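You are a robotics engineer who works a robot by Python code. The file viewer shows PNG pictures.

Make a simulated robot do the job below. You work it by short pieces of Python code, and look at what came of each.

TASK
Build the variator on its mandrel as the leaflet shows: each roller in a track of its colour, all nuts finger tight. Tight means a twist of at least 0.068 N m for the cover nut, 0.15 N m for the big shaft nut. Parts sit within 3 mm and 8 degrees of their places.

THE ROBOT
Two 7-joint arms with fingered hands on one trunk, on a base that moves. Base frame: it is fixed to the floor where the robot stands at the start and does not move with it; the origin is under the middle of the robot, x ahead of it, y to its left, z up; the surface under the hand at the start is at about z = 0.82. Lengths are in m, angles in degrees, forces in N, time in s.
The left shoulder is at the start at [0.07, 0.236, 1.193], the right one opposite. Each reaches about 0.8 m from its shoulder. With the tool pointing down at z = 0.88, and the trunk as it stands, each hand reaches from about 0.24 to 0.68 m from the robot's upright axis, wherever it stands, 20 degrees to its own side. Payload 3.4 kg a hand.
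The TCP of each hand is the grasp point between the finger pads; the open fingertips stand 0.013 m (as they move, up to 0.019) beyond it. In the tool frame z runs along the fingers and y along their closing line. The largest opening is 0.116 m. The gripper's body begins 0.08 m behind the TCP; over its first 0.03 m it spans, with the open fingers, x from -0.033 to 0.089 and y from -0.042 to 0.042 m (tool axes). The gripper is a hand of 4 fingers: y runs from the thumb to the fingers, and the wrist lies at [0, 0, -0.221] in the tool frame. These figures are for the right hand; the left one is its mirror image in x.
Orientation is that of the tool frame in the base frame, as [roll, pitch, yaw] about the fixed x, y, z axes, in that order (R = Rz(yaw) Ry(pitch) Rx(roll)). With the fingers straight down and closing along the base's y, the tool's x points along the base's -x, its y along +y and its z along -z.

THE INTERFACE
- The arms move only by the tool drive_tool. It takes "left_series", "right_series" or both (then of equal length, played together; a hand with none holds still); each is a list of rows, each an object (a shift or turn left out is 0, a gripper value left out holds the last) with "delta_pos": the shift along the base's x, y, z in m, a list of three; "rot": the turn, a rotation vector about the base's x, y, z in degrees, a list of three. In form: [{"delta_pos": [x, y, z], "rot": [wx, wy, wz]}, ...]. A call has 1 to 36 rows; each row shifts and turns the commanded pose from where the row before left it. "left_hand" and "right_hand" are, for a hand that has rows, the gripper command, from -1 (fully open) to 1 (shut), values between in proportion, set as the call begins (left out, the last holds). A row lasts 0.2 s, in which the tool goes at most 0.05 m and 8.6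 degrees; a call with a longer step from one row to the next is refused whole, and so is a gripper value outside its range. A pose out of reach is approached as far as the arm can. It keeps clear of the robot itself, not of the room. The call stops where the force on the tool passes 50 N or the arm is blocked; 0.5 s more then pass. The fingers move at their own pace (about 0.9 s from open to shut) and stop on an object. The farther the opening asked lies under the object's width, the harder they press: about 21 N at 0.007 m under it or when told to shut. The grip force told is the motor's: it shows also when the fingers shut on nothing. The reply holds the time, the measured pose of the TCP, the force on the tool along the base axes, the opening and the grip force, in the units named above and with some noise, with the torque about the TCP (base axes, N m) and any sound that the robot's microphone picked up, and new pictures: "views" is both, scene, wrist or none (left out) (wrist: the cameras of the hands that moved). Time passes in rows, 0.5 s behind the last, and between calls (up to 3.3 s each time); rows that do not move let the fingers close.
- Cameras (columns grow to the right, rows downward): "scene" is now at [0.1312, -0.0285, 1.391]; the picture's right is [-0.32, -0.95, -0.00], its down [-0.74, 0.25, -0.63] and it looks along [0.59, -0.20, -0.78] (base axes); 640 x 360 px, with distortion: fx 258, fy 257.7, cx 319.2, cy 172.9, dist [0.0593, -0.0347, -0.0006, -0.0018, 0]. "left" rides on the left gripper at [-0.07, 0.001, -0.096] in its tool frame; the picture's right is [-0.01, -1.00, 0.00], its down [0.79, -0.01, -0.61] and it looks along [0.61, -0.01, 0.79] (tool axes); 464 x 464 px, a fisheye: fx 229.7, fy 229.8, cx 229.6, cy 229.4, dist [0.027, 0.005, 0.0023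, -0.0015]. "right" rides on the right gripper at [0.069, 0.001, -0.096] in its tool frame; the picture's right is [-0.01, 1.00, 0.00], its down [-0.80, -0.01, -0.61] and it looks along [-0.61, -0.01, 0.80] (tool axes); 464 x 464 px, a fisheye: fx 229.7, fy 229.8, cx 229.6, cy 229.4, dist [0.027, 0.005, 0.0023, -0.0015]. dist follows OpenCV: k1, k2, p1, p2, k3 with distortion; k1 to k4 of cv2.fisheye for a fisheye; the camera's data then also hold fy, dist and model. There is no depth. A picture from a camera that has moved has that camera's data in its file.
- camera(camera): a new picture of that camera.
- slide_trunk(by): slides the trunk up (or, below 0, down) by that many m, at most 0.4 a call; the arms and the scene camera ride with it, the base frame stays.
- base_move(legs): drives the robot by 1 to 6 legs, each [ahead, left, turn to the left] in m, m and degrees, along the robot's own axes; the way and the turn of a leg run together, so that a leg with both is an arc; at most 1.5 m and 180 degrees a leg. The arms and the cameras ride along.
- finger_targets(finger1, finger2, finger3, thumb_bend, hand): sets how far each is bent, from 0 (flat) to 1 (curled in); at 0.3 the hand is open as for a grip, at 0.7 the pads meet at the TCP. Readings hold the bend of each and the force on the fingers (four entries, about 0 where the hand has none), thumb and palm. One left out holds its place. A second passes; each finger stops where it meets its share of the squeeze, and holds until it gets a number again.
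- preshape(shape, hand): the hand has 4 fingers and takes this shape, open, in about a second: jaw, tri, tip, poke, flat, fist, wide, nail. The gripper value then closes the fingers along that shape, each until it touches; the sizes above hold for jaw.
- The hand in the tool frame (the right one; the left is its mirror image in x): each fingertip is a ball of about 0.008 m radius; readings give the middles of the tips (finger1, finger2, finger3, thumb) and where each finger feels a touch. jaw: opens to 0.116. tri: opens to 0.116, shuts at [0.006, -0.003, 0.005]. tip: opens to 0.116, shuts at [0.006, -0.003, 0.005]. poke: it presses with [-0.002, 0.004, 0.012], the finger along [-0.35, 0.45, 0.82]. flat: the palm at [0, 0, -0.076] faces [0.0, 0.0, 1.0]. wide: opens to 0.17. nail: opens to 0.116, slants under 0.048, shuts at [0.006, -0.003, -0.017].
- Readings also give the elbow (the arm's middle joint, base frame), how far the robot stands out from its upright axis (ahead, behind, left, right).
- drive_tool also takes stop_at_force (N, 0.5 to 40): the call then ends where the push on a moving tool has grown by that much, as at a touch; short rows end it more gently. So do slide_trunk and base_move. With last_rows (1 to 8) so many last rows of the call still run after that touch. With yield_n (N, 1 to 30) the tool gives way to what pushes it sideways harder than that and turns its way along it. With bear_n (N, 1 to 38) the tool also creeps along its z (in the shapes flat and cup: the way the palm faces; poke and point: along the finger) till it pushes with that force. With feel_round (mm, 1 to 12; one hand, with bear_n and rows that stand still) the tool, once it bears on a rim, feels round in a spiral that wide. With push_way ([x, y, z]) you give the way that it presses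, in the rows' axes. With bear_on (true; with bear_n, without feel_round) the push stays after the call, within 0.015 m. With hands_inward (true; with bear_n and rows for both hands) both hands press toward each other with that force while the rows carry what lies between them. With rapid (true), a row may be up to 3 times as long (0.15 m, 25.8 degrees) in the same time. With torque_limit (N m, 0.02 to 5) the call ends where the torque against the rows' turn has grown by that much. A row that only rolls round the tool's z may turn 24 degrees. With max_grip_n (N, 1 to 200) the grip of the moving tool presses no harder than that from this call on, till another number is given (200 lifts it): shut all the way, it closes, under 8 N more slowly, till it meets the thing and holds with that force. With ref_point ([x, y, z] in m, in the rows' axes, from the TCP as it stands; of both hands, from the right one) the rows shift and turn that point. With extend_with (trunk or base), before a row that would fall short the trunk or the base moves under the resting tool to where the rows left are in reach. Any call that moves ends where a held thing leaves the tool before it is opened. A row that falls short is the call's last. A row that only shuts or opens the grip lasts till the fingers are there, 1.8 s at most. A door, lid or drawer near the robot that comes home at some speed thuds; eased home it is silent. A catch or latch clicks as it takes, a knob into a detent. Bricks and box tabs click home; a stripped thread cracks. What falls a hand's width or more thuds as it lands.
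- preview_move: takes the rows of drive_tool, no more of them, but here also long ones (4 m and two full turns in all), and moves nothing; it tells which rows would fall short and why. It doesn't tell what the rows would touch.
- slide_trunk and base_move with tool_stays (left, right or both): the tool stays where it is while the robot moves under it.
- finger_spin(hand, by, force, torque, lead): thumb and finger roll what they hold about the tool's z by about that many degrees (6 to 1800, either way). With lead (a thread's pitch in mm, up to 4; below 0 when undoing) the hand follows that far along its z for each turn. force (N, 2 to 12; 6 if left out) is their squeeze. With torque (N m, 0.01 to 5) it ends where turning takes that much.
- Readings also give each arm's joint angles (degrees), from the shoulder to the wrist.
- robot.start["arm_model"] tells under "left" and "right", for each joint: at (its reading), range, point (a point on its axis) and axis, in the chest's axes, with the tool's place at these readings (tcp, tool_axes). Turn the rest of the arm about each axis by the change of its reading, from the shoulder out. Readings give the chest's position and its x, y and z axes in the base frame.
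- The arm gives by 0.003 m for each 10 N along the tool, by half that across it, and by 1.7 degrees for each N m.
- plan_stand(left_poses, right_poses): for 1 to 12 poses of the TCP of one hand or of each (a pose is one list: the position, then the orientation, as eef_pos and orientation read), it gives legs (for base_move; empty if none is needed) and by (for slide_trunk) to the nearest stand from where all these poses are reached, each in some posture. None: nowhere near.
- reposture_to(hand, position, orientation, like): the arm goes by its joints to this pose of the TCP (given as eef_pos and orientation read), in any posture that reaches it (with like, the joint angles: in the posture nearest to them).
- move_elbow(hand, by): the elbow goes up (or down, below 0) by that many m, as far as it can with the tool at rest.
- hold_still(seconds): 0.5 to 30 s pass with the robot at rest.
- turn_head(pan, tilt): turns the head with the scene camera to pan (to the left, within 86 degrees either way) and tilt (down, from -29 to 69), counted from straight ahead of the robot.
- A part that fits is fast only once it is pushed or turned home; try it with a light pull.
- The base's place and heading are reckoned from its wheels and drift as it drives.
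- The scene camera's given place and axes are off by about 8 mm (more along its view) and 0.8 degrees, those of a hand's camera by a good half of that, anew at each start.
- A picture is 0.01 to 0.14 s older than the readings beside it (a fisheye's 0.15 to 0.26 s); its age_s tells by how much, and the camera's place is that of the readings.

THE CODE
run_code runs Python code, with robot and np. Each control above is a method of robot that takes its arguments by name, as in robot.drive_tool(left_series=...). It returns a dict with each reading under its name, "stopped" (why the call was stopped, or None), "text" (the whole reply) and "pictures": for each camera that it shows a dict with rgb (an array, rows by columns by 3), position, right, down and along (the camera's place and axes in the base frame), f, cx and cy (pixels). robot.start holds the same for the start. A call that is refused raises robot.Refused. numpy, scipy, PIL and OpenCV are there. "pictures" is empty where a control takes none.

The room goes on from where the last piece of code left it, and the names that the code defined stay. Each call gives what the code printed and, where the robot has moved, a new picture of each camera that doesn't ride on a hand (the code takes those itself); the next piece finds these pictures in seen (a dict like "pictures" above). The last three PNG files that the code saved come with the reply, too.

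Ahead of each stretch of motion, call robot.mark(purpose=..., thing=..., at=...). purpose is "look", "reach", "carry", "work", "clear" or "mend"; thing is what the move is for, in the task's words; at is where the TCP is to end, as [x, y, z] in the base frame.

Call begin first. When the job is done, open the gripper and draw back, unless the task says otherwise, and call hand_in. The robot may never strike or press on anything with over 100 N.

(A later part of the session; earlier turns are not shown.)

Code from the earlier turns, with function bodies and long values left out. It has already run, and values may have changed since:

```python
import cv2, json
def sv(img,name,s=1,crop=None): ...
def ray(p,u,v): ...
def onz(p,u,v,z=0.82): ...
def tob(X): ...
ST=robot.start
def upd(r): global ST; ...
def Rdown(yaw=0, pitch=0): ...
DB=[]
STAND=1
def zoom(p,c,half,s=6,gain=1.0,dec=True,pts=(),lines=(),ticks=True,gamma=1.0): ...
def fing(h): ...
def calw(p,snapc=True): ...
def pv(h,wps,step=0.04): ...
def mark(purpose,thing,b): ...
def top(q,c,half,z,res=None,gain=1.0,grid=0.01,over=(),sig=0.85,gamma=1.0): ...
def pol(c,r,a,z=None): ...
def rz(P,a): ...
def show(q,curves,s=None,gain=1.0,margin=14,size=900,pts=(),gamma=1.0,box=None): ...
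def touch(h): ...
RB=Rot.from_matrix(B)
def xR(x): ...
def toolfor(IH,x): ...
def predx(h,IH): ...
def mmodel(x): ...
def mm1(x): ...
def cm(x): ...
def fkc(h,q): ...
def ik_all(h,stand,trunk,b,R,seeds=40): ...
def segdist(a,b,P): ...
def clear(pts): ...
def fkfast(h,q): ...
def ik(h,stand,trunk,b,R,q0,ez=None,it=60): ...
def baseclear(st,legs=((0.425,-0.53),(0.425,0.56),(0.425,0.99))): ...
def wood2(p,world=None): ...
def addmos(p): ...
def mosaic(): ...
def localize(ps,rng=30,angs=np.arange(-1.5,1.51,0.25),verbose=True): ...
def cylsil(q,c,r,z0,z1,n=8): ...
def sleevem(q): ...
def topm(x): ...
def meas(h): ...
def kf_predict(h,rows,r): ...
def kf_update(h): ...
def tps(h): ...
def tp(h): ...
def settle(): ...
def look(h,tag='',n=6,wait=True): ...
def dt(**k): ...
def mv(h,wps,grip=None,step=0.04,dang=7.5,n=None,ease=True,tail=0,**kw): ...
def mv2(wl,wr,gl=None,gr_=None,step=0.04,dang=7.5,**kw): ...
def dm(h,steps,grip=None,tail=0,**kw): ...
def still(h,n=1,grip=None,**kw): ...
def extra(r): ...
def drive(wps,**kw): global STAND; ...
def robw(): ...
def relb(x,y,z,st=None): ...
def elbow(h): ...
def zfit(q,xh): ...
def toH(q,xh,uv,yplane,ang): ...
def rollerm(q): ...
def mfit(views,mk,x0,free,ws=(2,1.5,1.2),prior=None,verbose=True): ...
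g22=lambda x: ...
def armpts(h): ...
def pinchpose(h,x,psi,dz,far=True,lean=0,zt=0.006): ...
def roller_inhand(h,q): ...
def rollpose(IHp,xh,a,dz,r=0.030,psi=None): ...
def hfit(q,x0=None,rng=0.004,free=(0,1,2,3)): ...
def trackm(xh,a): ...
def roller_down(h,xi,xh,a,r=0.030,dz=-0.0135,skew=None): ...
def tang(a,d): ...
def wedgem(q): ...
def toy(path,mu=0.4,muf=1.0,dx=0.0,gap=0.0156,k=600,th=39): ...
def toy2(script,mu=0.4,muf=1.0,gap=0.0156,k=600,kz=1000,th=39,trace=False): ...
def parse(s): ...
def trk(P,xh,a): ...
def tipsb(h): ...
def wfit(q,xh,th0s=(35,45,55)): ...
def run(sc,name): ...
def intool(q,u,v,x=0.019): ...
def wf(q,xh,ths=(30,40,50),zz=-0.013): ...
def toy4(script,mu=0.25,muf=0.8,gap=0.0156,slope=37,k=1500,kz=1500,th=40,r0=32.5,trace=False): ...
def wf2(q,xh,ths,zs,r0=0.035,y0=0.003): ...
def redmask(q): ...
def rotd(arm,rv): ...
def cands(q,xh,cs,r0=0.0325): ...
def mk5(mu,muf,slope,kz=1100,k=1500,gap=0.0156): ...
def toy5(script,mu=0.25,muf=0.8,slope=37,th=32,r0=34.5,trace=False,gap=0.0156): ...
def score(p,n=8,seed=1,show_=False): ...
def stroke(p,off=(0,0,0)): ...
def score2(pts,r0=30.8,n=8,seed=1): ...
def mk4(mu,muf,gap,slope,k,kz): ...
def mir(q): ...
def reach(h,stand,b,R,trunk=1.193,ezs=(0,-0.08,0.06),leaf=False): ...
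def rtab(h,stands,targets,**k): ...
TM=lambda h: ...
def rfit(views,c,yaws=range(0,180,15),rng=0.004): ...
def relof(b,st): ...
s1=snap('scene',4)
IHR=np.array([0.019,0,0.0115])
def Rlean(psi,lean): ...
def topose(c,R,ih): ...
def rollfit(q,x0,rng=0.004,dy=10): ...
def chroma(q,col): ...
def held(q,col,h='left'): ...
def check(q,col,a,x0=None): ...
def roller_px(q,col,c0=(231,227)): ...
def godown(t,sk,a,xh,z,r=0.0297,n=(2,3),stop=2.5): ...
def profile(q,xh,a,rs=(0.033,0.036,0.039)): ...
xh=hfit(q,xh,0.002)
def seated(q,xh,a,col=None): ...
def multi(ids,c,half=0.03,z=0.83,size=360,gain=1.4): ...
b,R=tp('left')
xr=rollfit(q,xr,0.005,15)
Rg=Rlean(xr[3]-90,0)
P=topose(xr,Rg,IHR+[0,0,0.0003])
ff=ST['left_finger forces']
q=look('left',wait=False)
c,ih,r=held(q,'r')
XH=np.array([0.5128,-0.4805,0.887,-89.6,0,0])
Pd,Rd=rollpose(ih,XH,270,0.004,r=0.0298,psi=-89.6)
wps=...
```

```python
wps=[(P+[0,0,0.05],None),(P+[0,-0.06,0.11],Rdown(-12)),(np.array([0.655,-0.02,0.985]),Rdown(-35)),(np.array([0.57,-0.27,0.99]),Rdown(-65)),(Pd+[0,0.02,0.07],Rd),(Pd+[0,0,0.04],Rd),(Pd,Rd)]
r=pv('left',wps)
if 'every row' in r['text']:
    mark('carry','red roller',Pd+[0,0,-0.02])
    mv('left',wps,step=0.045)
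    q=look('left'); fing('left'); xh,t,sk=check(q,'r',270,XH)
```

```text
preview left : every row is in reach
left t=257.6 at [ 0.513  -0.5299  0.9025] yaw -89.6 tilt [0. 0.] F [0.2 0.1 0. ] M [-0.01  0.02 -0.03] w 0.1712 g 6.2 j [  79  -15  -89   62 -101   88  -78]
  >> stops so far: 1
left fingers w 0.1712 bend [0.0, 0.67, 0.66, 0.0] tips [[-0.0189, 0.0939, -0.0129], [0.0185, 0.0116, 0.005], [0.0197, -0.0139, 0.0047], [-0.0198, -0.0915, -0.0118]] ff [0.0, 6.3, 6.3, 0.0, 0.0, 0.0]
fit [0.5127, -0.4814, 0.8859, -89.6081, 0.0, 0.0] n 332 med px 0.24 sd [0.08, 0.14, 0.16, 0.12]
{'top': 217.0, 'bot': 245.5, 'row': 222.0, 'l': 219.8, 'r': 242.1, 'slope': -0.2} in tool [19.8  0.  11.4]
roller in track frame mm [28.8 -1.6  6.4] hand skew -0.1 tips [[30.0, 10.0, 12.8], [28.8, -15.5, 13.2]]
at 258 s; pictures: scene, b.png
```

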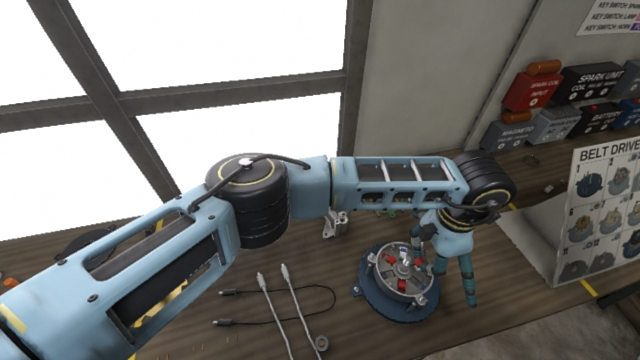

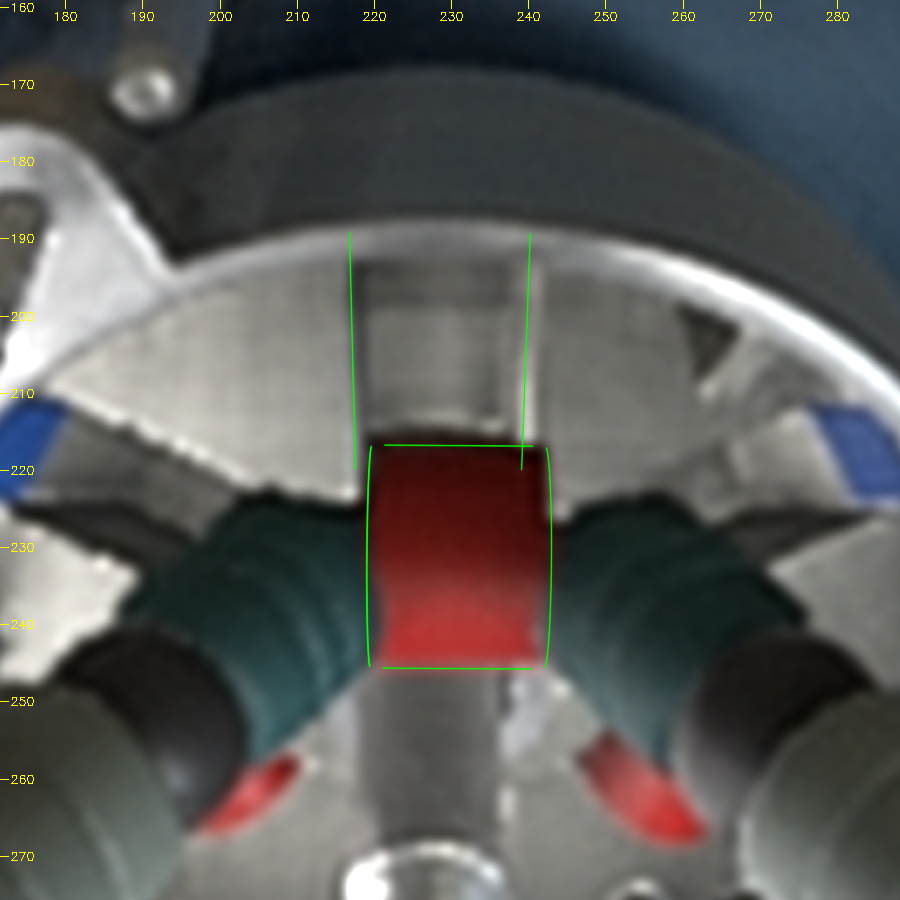

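```python
godown(t*[1,0.85,1],sk,270,xh,-0.0058)
q=look('left'); fing('left'); xh,t,sk=check(q,'r',270,xh)
```

```text
left t=259.6 at [ 0.5128 -0.5309  0.8916] yaw -89.7 tilt [-0.3 -0.1] F [ 0.5 -0.1 -0.7] M [ 0.   -0.04  0.02] w 0.1712 g 6.7 j [  78  -15  -90   61 -102   87  -79]
  >> stops so far: 1
left fingers w 0.1712 bend [0.0, 0.67, 0.66, 0.0] tips [[-0.0189, 0.0939, -0.0129], [0.0185, 0.0116, 0.005], [0.0197, -0.0139, 0.0047], [-0.0198, -0.0915, -0.0118]] ff [0.0, 6.3, 6.3, 0.0, 0.0, 0.1]
fit [0.5121, -0.4815, 0.887, -89.6685, 0.0, 0.0] n 329 med px 0.26 sd [0.08, 0.12, 0.15, 0.12]
{'top': 217.4, 'bot': 245.6, 'row': 223.0, 'l': 220.2, 'r': 242.3, 'slope': -0.8} in tool [19.9 -0.1 11.3]
roller in track frame mm [28.5  1.3 -6.5] hand skew -0.1 tips [[29.9, 13.1, -0.3], [28.7, -12.4, 0.2]]
at 260 s; pictures: scene, b.png
```

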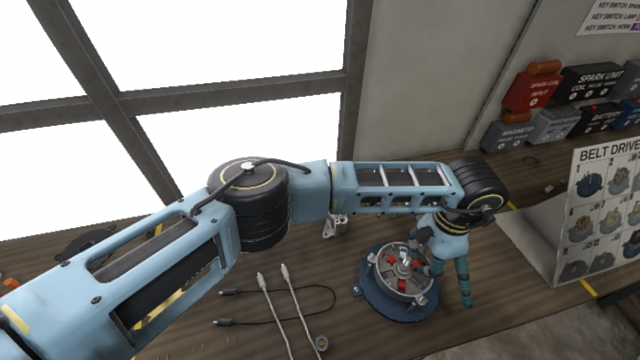

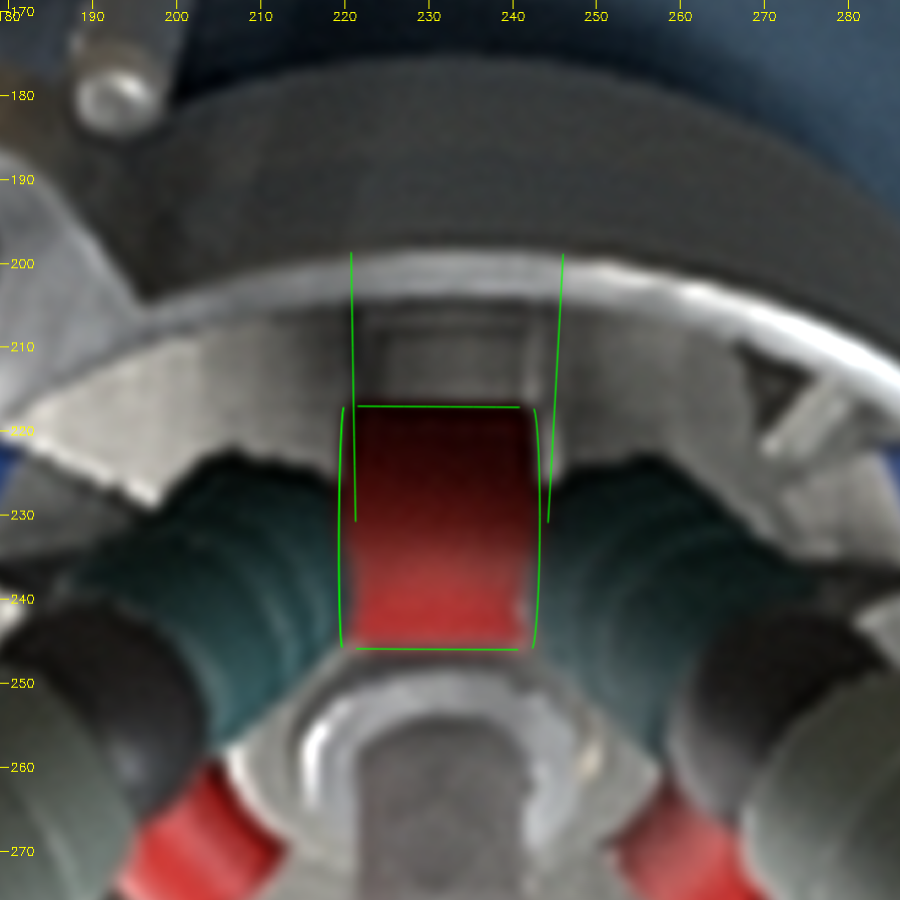

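```python
dm('left',[(rz([0.001,-0.0021,-0.0005],270),0,2)],stop_at_force=2.5)
q=look('left'); fing('left'); xh,t,sk=check(q,'r',270,xh); print(q['sd'])
```

```text
left t=261.0 at [ 0.5117 -0.5309  0.8913] yaw -89.7 tilt [-0.3 -0.1] F [-0.1  1.2  0.9] M [ 0.01 -0.02  0.02] w 0.1712 g 6.4 j [  77  -15  -90   60 -102   86  -79]
  >> stops so far: 1
left fingers w 0.1712 bend [0.0, 0.67, 0.66, 0.0] tips [[-0.0189, 0.0939, -0.0129], [0.0185, 0.0116, 0.005], [0.0197, -0.0139, 0.0047], [-0.0198, -0.0915, -0.0118]] ff [0.0, 6.3, 6.3, 0.0, 0.0, 0.1]
fit [0.5118, -0.4809, 0.8872, -89.7446, 0.0, 0.0] n 325 med px 0.27 sd [0.08, 0.12, 0.14, 0.13]
{'top': 217.3, 'bot': 245.6, 'row': 223.0, 'l': 219.8, 'r': 243.1, 'slope': 0.3} in tool [19.8 -0.3 11.3]
roller in track frame mm [29.9 -0.4 -7.8] hand skew 0.0 tips [[31.2, 11.5, -1.5], [30.0, -14.0, -1.1]]
[0. 0. 0.]
at 262 s; pictures: scene, b.png
```

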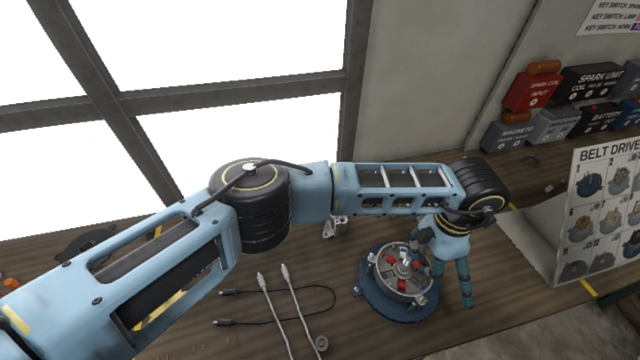

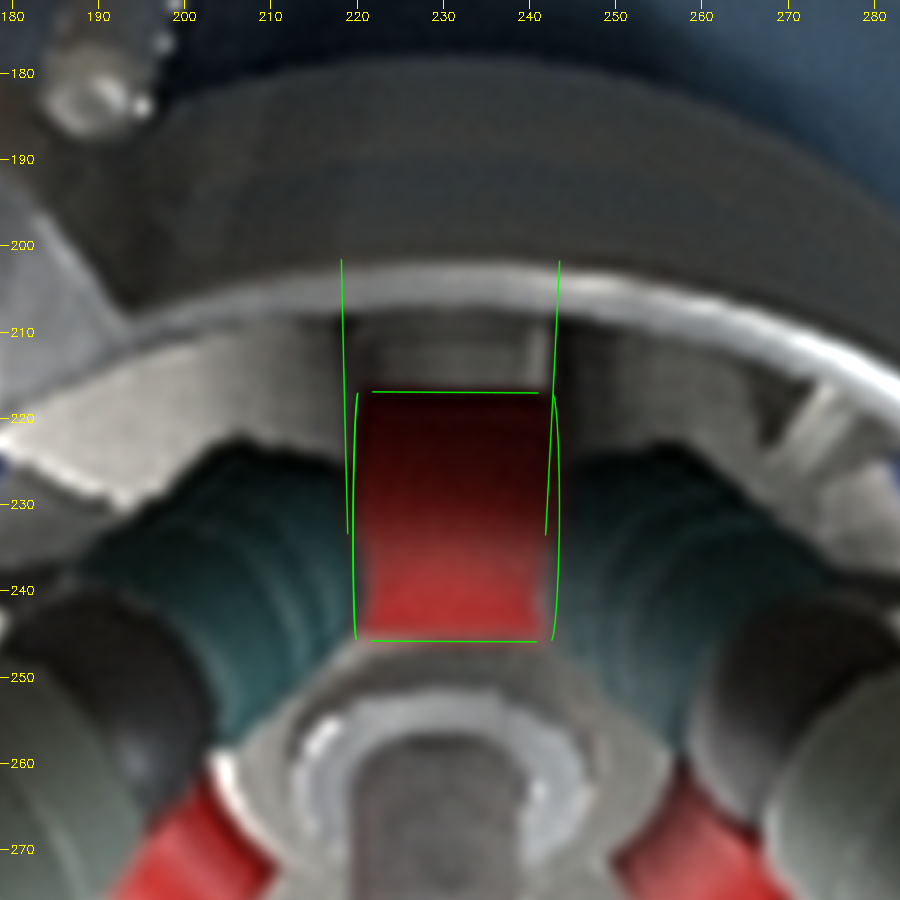

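```python
dm('left',[(rz([-0.0008,0.0002,-0.0056],270),0,5)],stop_at_force=2.5)
fing('left'); q=look('left'); touch('left'); xh,t,sk=check(q,'r',270,xh)
```

```text
left t=262.9 at [ 0.5121 -0.5298  0.8851] yaw -89.7 tilt [-0.3 -0.1] F [-0.7  0.3 -0.1] M [ 0.02  0.01 -0.02] w 0.1712 g 6.3 j [  77  -16  -91   60 -102   86  -80]
  >> stops so far: 1
left fingers w 0.1712 bend [0.0, 0.67, 0.66, 0.0] tips [[-0.0189, 0.0939, -0.0129], [0.0185, 0.0116, 0.005], [0.0197, -0.0139, 0.0047], [-0.0198, -0.0915, -0.0118]] ff [0.0, 6.3, 6.4, 0.0, 0.0, 0.0]
touch [None, [0.0192, 0.007, 0.0061], [0.0192, -0.0073, 0.0048], None] meanF [ 0.25  0.08 -0.15]
fit [0.5117, -0.4805, 0.8875, -89.6065, 0.0, 0.0] n 339 med px 0.30 sd [0.09, 0.15, 0.17, 0.16]
{'top': 216.8, 'bot': 245.3, 'row': 222.0, 'l': 219.3, 'r': 243.8, 'slope': -0.5} in tool [19.7 -0.3 11.5]
roller in track frame mm [ 30.1  -0.2 -13.9] hand skew -0.1 tips [[31.3, 11.7, -7.5], [30.0, -13.8, -7.0]]
at 263 s; pictures: scene, b.png
```

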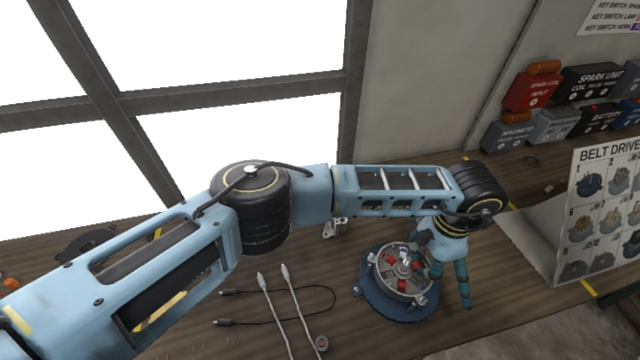

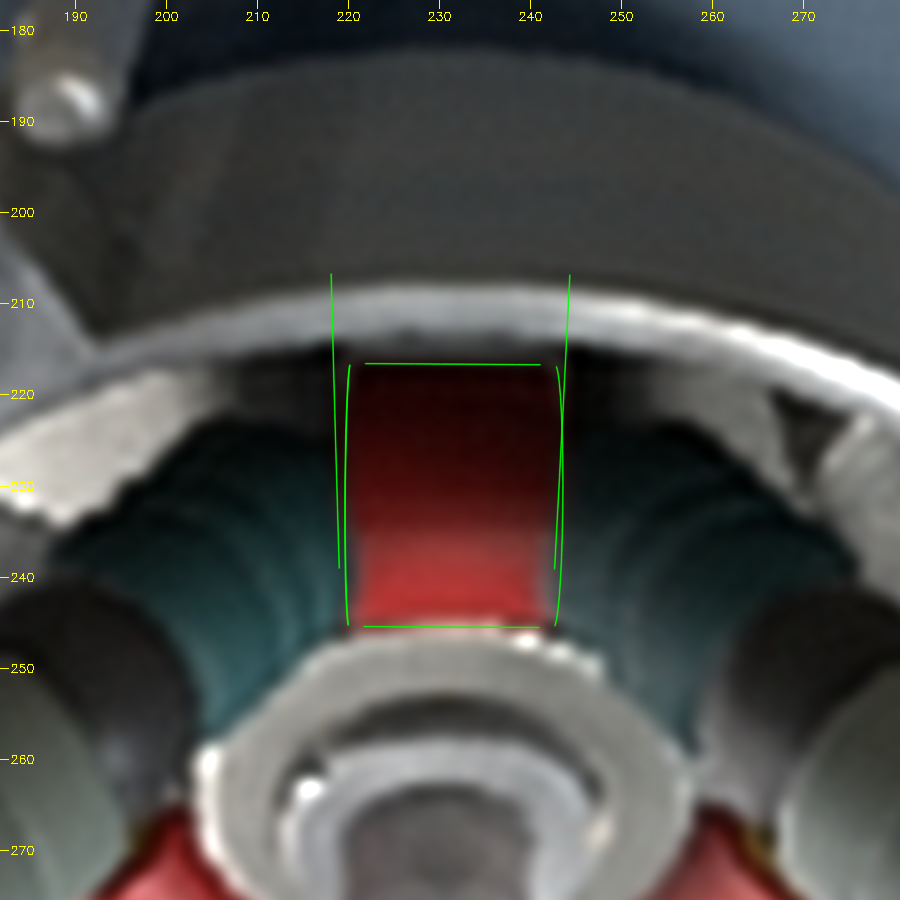

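```python
mark('clear','red roller',tp('left')[0]+[0,0,0.06])
upd(robot.finger_targets(hand='left',finger2=0.62,finger3=0.635)); fing('left')
q=look('left',wait=False); xh=hfit(q,xh,0.002); sv(seated(q,xh,270),'b.png')
ids=[p['id'] for p in DB if p['cam']=='left' and p['stand']==STAND and tob(calw(p)['position'])[1]>0.2]; print(ids)
pA=calw(DB[ids[0]]); pB=calw(DB[ids[1]]); p2=calw(DB[2])
xb=np.array([0.517,0.317,0.8296,130,0,0])
xb=rollfit(p2,xb,0.003,15); xb2=rollfit(pA,xb,0.004,10)
sv(np.hstack([show(p,rollerm(p)(x),margin=28,gain=1.5,size=500) for p,x in ((p2,xb),(pA,xb2),(pB,xb2))]),'a.png')
```

```text
left fingers w 0.1712 bend [0.0, 0.63, 0.66, 0.0] tips [[-0.0189, 0.0939, -0.0129], [0.0189, 0.0178, 0.0065], [0.0199, -0.0136, 0.0058], [-0.0198, -0.0915, -0.0118]] ff [0.0, 0.0, 1.2, 0.0, 0.0, 0.0]
fit [0.5118, -0.4813, 0.8872, -89.374, 0.0, 0.0] n 349 med px 0.30 sd [0.08, 0.13, 0.16, 0.14]
fit [0.5122, -0.5096, 0.8687, 360.626, 0.0, 0.0] n 64 med px 0.48 sd [0.14, 0.26]
seated? [ 28.3   0.1 -18.5]
[110, 111]
fit [0.5162, 0.3188, 0.8296, 139.8313, 0.0, 0.0] n 62 med px 0.13 sd [0.34, 0.38, 3.03]
fit [0.5174, 0.3178, 0.8296, 146.2968, 0.0, 0.0] n 63 med px 0.15 sd [0.35, 0.25, 1.79]
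at 265 s; pictures: scene, b.png, a.png
```

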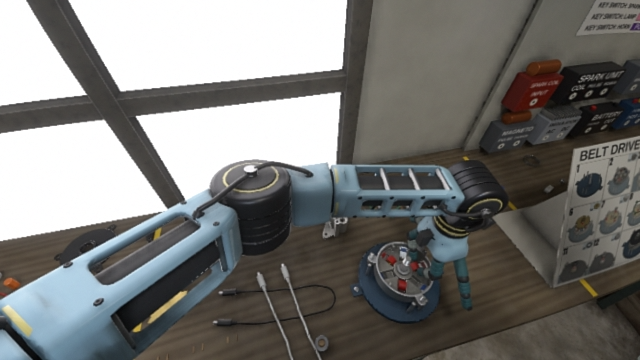

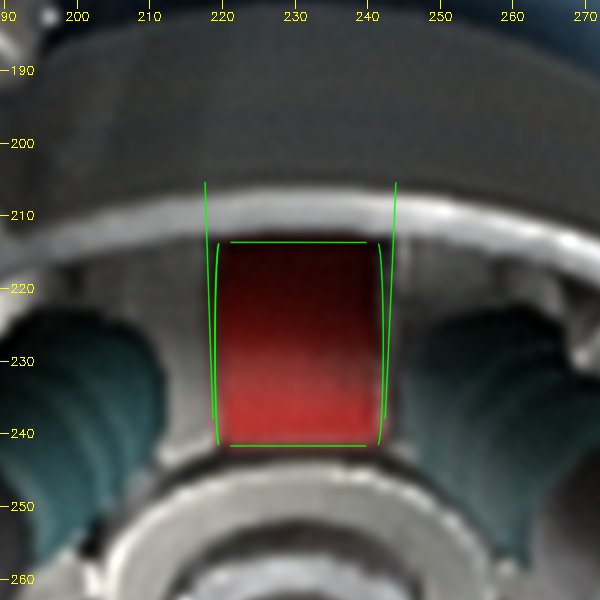

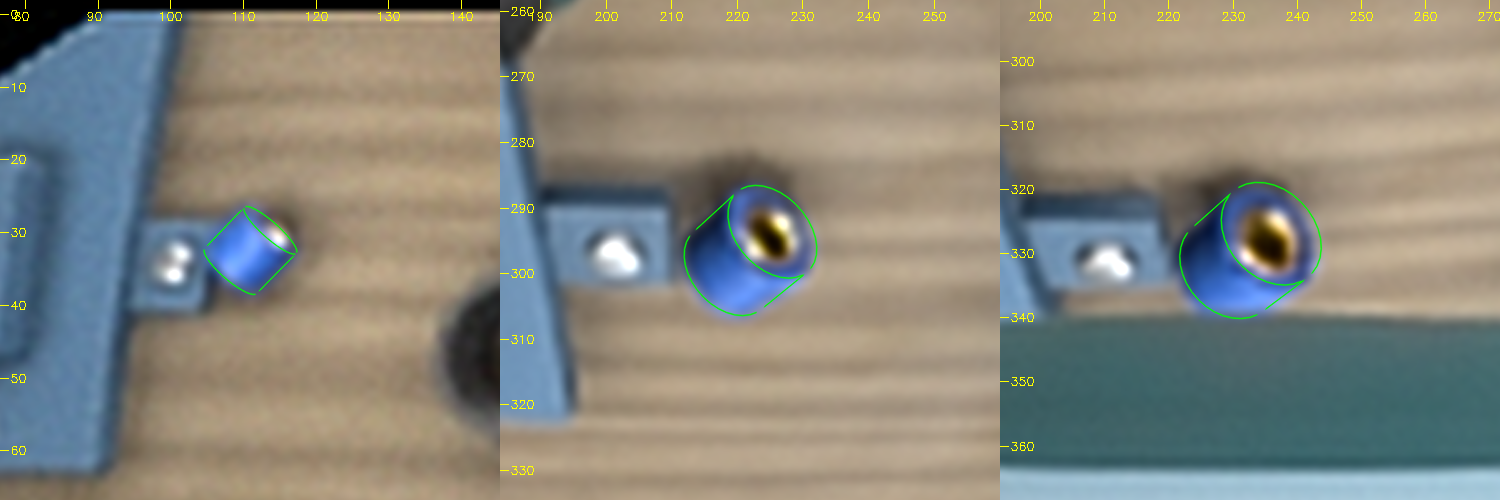

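```python
xr=np.array([0.517,0.318,0.8296,145,0,0]); Rg=Rlean(55,0); P=topose(xr,Rg,IHR); b,R=tp('left')
wps=[(b+[0.001,0,0.045],None),(b+[0.01,0.06,0.09],Rdown(-75)),(np.array([0.575,-0.26,0.99]),Rdown(-45)),(np.array([0.66,-0.02,0.975]),Rdown(-10)),(np.array([0.62,0.2,0.95]),Rdown(25)),(P+[0.01,-0.01,0.08],Rg),(P+[0,0,0.055],Rg),(P+[0,0,0.035],Rg)]
r=pv('left',wps,0.045)
if 'every row' in r['text']:
    mark('reach','blue roller',P)
    mv('left',wps,step=0.045)
    q=look('left'); xr=rollfit(q,xr,0.004,10); fing('left')
    sv(q['rgb'],'a.png',2); sv(show(q,rollerm(q)(xr),margin=40,gain=1.4),'b.png')
```

```text
preview left : every row is in reach
left t=271.2 at [0.5279 0.3336 0.8761] yaw 55.0 tilt [-0.  0.] F [ 0.4 -0.4 -0.5] M [0.03 0.01 0.  ] w 0.1711 g 0.1 j [  74  137 -106  100  -82   62  -51]
  >> stops so far: 1
fit [0.5168, 0.3191, 0.8296, 139.9364, 0.0, 0.0] n 64 med px 0.24 sd [0.2, 0.23, 1.46]
left fingers w 0.1711 bend [0.0, 0.62, 0.63, 0.0] tips [[-0.0189, 0.0939, -0.0129], [0.0186, 0.019, 0.0048], [0.0186, -0.0178, 0.0041], [-0.0198, -0.0915, -0.0118]] ff [0.0, 0.0, 0.1, 0.0, 0.1, 0.1]
at 272 s; pictures: scene, a.png, b.png
```

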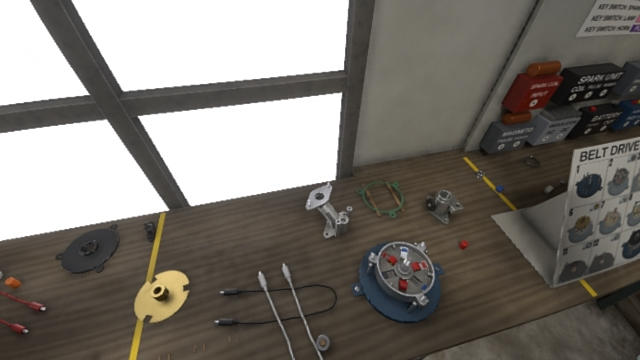

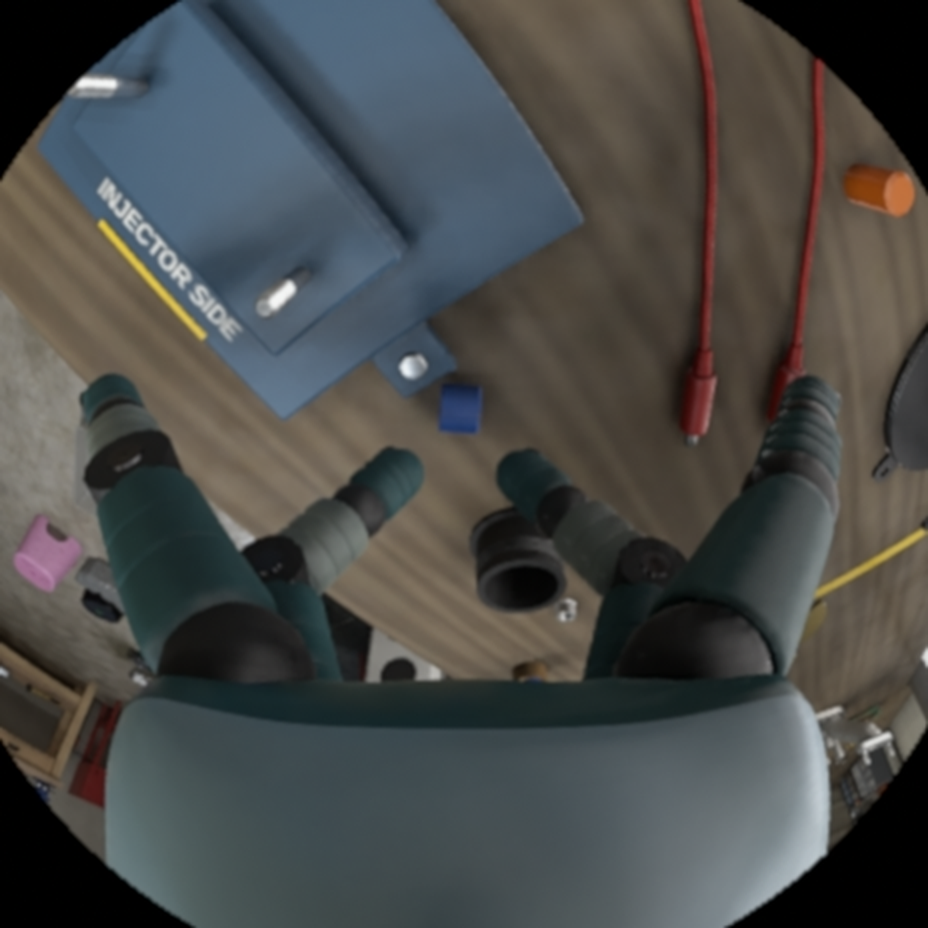

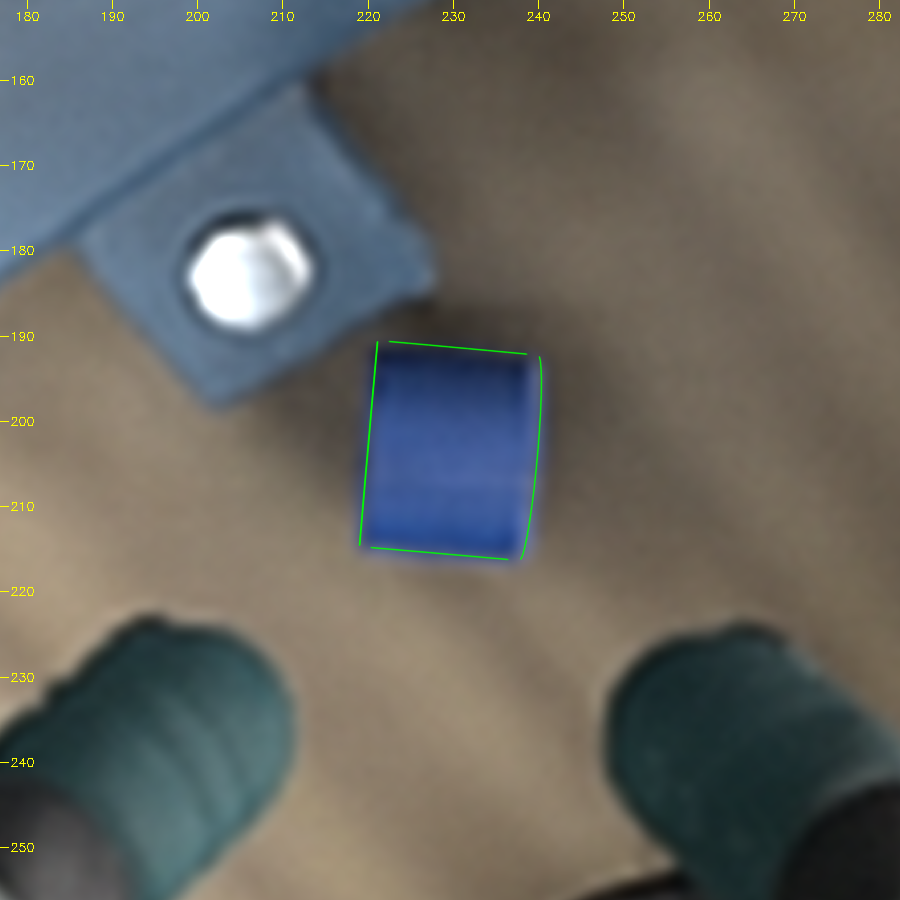

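```python
xr[3]=142; Rg=Rlean(xr[3]-90,0); P=topose(xr,Rg,IHR+[0,0,0.0003])
for zb in (0.84,0.85):
    base=tob(onz(q,150,138,zb)); o=tob(q['position']); d=tob(ray(q,135,152)); s=((base-o)[:2]@d[:2])/(d[:2]@d[:2]); topp=o+d*s
    print(np.round(base,3),np.round(topp,3),'top in tool',np.round((RB*Rg).inv().apply(topp-P),3))
it=(RB*Rg).inv().apply(topp-P)
if it[0]<-0.04:
    mv('left',[(P+[0,0,0.018],Rg),(P,Rg)],step=0.014)
    upd(robot.finger_targets(hand='left',finger2=0.68,finger3=0.68)); fing('left')
    q=look('left',wait=False); c,ih,r=held(q,'b')
    sv(zoom(q,(231,228),45,10,1.4),'a.png')
```

```text
[0.507 0.391 0.84 ] [0.507 0.391 0.866] top in tool [-0.032  0.052 -0.025]
[0.512 0.391 0.85 ] [0.512 0.391 0.874] top in tool [-0.034  0.048 -0.033]
at 272 s; pictures: none, as the robot has not moved
```

```python
mv('left',[(P+[0,0,0.018],Rg),(P,Rg)],step=0.014)
upd(robot.finger_targets(hand='left',finger2=0.68,finger3=0.68)); fing('left')
q=look('left',wait=False); c,ih,r=held(q,'b')
sv(zoom(q,(231,228),45,10,1.4),'a.png')
ff=ST['left_finger forces']
if min(ff[1],ff[2])>4.5 and abs(ih[0]-0.019)<0.003:
    Pd,Rd=rollpose(ih,XH,90,0.004,r=0.0295)
    wps=[(P+[0,0,0.055],None),(P+[0.04,-0.06,0.11],Rdown(55)),(np.array([0.655,0.0,0.975]),Rdown(65)),(np.array([0.56,-0.25,0.99]),Rdown(80)),(Pd+[0,0.02,0.07],Rd),(Pd+[0,0,0.04],Rd),(Pd,Rd)]
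    r=pv('left',wps,0.045)
    if 'every row' in r['text']:
        mark('carry','blue roller',Pd+[0,0,-0.02])
        mv('left',wps,step=0.045)
        q=look('left'); fing('left'); xh,t,sk=check(q,'b',90,XH)
```

```text
left t=273.1 at [0.5285 0.3341 0.8414] yaw 52.0 tilt [-0.  0.] F [ 0.5 -0.1  0.6] M [-0.01  0.01 -0.02] w 0.1711 g 0.1 j [  77  134 -112   98  -84   58  -54]
  >> stops so far: 1
left fingers w 0.1711 bend [0.0, 0.66, 0.66, 0.0] tips [[-0.0189, 0.0939, -0.0129], [0.0189, 0.0128, 0.0064], [0.0189, -0.0132, 0.0062], [-0.0198, -0.0915, -0.0118]] ff [0.0, 6.4, 6.2, 0.0, 0.0, 0.0]
{'top': 211.8, 'bot': 241.1, 'row': 217.0, 'l': 218.5, 'r': 242.6, 'slope': 1.5} in tool [17.4  0.3 13.2]
preview left : every row is in reach
left t=280.3 at [ 0.5128 -0.4336  0.9042] yaw 90.4 tilt [-0. -0.] F [1.  0.2 0. ] M [ 0.01 -0.01 -0.02] w 0.1711 g 5.5 j [  74    6  -87   93 -106   92  111]
  >> stops so far: 1
left fingers w 0.1711 bend [0.0, 0.67, 0.66, 0.0] tips [[-0.0189, 0.0939, -0.0129], [0.019, 0.0116, 0.0047], [0.0189, -0.0132, 0.0062], [-0.0198, -0.0915, -0.0118]] ff [0.0, 5.4, 5.4, 0.0, 0.0, 0.0]
fit [0.5123, -0.4815, 0.8873, -89.6659, 0.0, 0.0] n 313 med px 0.20 sd [0.08, 0.11, 0.15, 0.14]
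{'top': 212.6, 'bot': 241.0, 'row': 218.0, 'l': 220.3, 'r': 243.9, 'slope': -0.3} in tool [17.5 -0.6 13.1]
roller in track frame mm [26.7 -3.5  2.8] hand skew -0.1 tips [[25.3, 8.7, 11.3], [25.3, -16.1, 9.7]]
at 281 s; pictures: scene, a.png, b.png
```

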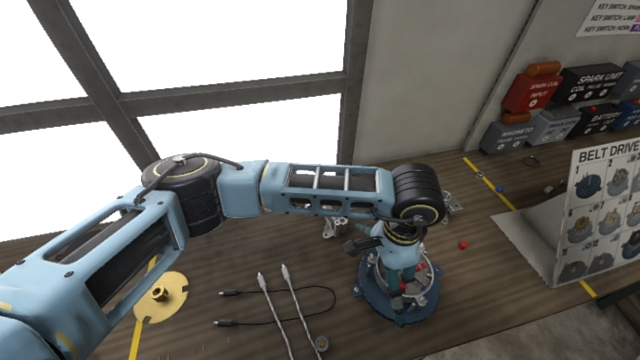

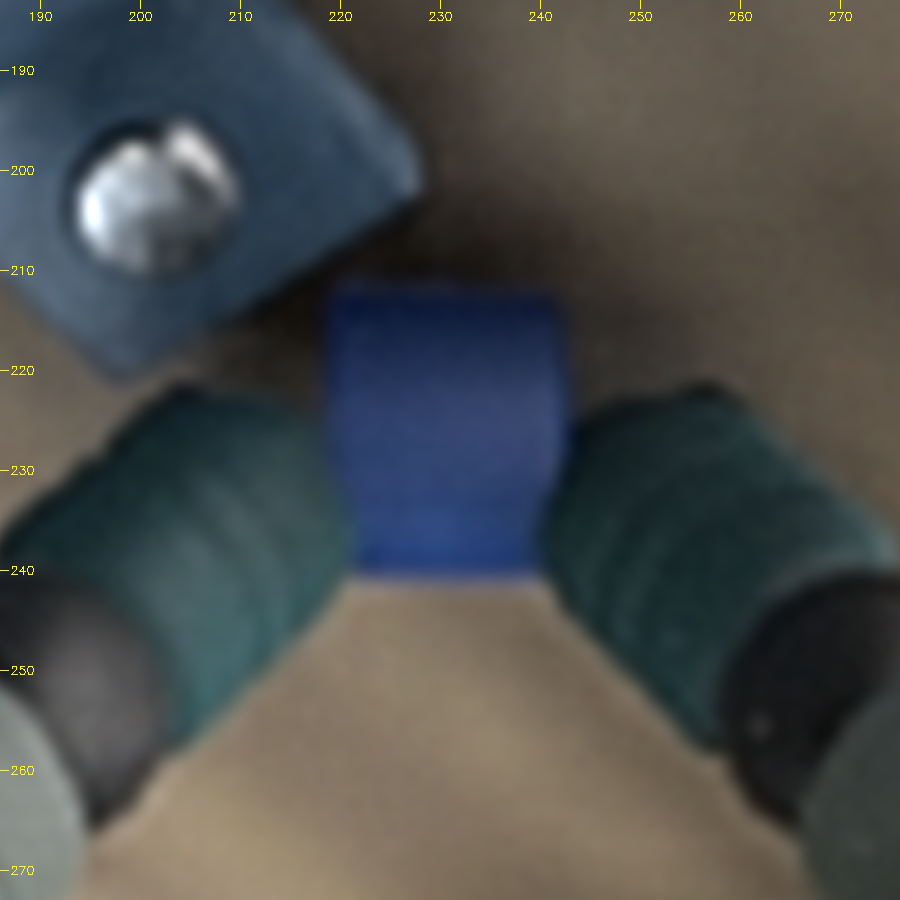

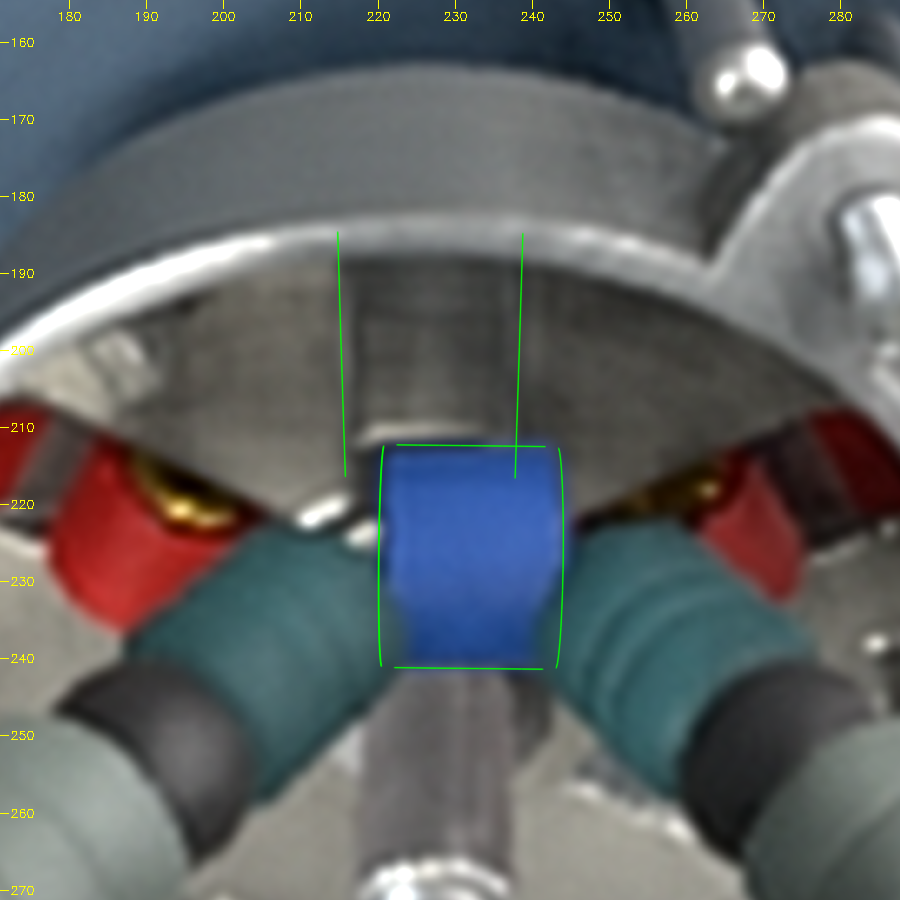

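```python
godown(t+[0,0.001,0],sk,90,xh,-0.0055,r=0.030)
q=look('left'); fing('left'); xh,t,sk=check(q,'b',90,xh)
```

```text
left t=282.4 at [ 0.5125 -0.434   0.8949] yaw 90.2 tilt [-0.1  0. ] F [ 0.1 -0.3 -0.1] M [ 0.   -0.01  0.  ] w 0.1711 g 5.7 j [  73    7  -87   94 -107   92  112]
  >> stops so far: 1
left fingers w 0.1711 bend [0.0, 0.67, 0.66, 0.0] tips [[-0.0189, 0.0939, -0.0129], [0.019, 0.0116, 0.0047], [0.0189, -0.0132, 0.0062], [-0.0198, -0.0915, -0.0118]] ff [0.1, 5.5, 5.3, 0.0, 0.1, 0.1]
fit [0.5125, -0.4824, 0.8868, -89.8411, 0.0, 0.0] n 334 med px 0.28 sd [0.08, 0.13, 0.16, 0.14]
{'top': 212.7, 'bot': 240.8, 'row': 218.0, 'l': 220.6, 'r': 244.1, 'slope': -1.0} in tool [17.5 -0.8 13.1]
roller in track frame mm [32.3  0.7 -5. ] hand skew 0.0 tips [[30.8, 13.1, 3.4], [30.9, -11.7, 1.8]]
at 283 s; pictures: scene, b.png
```

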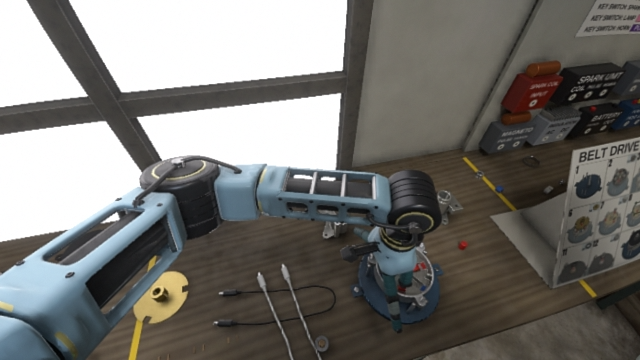

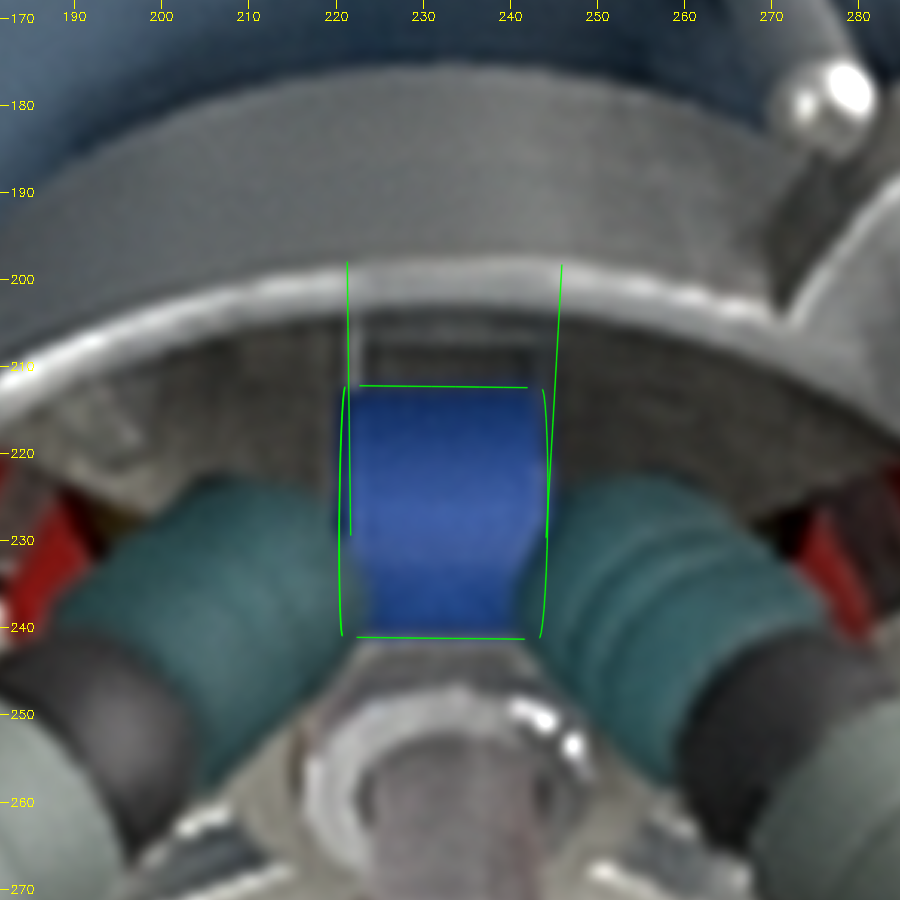

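```python
dm('left',[(rz([-0.0026,-0.001,-0.0016],90),0,3)],stop_at_force=2.5)
q=look('left'); fing('left'); xh,t,sk=check(q,'b',90,xh)
if abs(t[1])<0.00055 and 0.0285<t[0]<0.0312:
    tz=trk(tipsb('left')[1:3],xh,90)[:,2].min()
    dm('left',[(rz([0,-t[1]*0.5,-(tz+0.0068)],90),0,5)],stop_at_force=2.5)
    fing('left'); q=look('left'); touch('left'); xh,t,sk=check(q,'b',90,xh)
```

```text
left t=283.8 at [ 0.5119 -0.4352  0.8933] yaw 90.2 tilt [-0.1  0. ] F [0.7 0.4 0.1] M [-0.01 -0.04  0.03] w 0.1711 g 5.5 j [  73    6  -87   94 -107   92  112]
  >> stops so far: 1
left fingers w 0.1711 bend [0.0, 0.67, 0.66, 0.0] tips [[-0.0189, 0.0939, -0.0129], [0.019, 0.0116, 0.0047], [0.0189, -0.0132, 0.0062], [-0.0198, -0.0915, -0.0118]] ff [0.0, 5.4, 5.4, 0.0, 0.1, 0.0]
fit [0.5123, -0.4824, 0.8863, -89.7385, 0.0, 0.0] n 331 med px 0.29 sd [0.08, 0.13, 0.17, 0.15]
{'top': 212.7, 'bot': 241.0, 'row': 218.0, 'l': 220.5, 'r': 244.1, 'slope': -0.7} in tool [17.6 -0.7 13.1]
roller in track frame mm [30.2 -0.2 -5.6] hand skew -0.1 tips [[28.7, 12.1, 2.8], [28.8, -12.7, 1.2]]
left t=285.9 at [ 0.5111 -0.4337  0.8907] yaw 90.3 tilt [-0.2  0. ] F [ 0.3 -0.1 -0.8] M [-0.03  0.02 -0.01] w 0.1711 g 5.4 j [  73    6  -88   94 -107   91  111] STOP: stopped in row 5 (left hand): the force on the tool changed by as much as was asked; the commanded pose now lies on the row's line, as far along as the tool got
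  >> stops so far: 1
left fingers w 0.1711 bend [0.0, 0.68, 0.65, 0.0] tips [[-0.0189, 0.0939, -0.0129], [0.0188, 0.0109, 0.0046], [0.0186, -0.0137, 0.0062], [-0.0198, -0.0915, -0.0118]] ff [0.0, 5.6, 5.6, 0.0, 0.0, 0.0]
touch [None, [0.0189, 0.0049, 0.0043], [0.0188, -0.0092, 0.0057], None] meanF [-0.52  0.08 -0.13]
fit [0.5124, -0.4812, 0.8871, -89.6923, 0.0, 0.0] n 323 med px 0.28 sd [0.08, 0.13, 0.16, 0.14]
{'top': 213.1, 'bot': 241.2, 'row': 219.0, 'l': 220.9, 'r': 245.6, 'slope': -3.6} in tool [17.7 -1.3 12.9]
roller in track frame mm [29.8 -0.2 -9.3] hand skew -0.0 tips [[28.8, 12.0, -1.0], [28.9, -12.6, -2.6]]
at 286 s; pictures: scene, b.png
```

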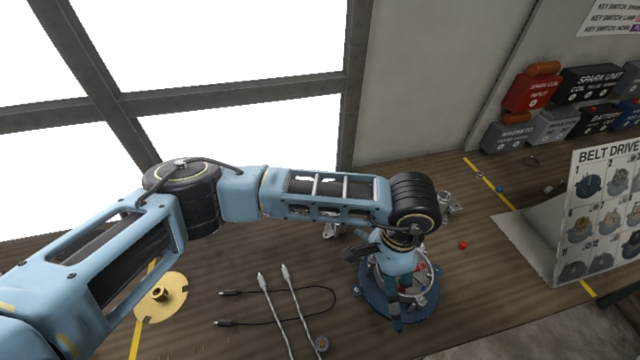

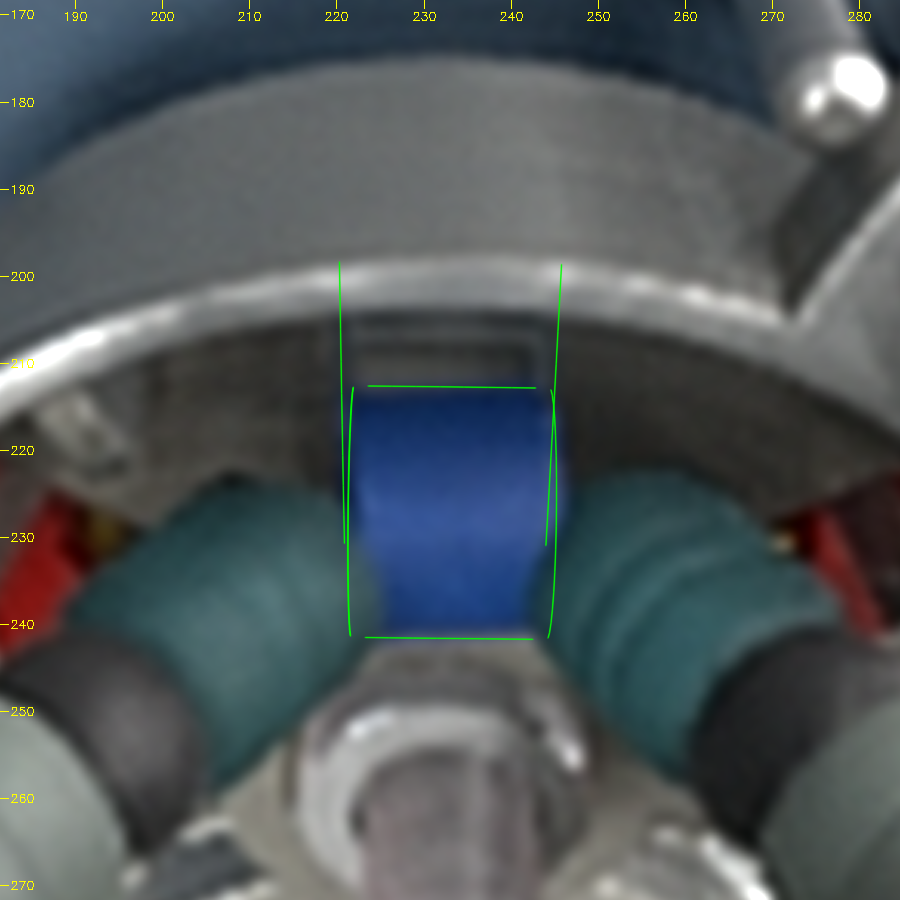

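```python
axb=rz([1,0,0],90); b,R=tp('left'); arm=(RB*R).apply([0.0177,-0.0013,0.0129])
dm('left',[(rz([0,-0.0002,0.0006],90)-rotd(arm,axb*-4),axb*-4,3)])
q=look('left'); fing('left'); xh,t,sk=check(q,'b',90,xh)
xi=mfit([q],wedgem,np.r_[xh[:3]+rz(t,90.3),0.3,0,0],[0,1,4],ws=(1.5,1.2)); print(np.round(trk(xi[:3],xh,90)*1e3,1))
```

```text
left t=287.6 at [ 0.5104 -0.4337  0.8912] yaw 90.3 tilt [3.8 0. ] F [0.4 0.1 0. ] M [ 0.01 -0.02  0.02] w 0.1711 g 4.9 j [  74    5  -89   95 -110   92  114]
  >> stops so far: 1
left fingers w 0.1711 bend [0.0, 0.68, 0.65, 0.0] tips [[-0.0189, 0.0939, -0.0129], [0.0188, 0.0109, 0.0046], [0.0186, -0.0137, 0.0062], [-0.0198, -0.0915, -0.0118]] ff [0.0, 5.5, 5.5, 0.0, 0.0, 0.1]
fit [0.5122, -0.481, 0.8875, -89.7136, 0.0, 0.0] n 331 med px 0.29 sd [0.08, 0.11, 0.15, 0.14]
{'top': 213.1, 'bot': 241.2, 'row': 219.0, 'l': 221.0, 'r': 245.5, 'slope': -3.4} in tool [17.7 -1.3 13. ]
roller in track frame mm [30.2 -0.5 -9.4] hand skew -0.0 tips [[29.1, 12.2, -1.9], [29.3, -12.4, -1.8]]
fit [0.513, -0.4509, 0.8781, 0.3, 1.9777, 0.0] n 111 med px 0.16 sd [0.07, 0.33, 0.93]
[30.1 -1.  -9.4]
at 288 s; pictures: scene, b.png
```

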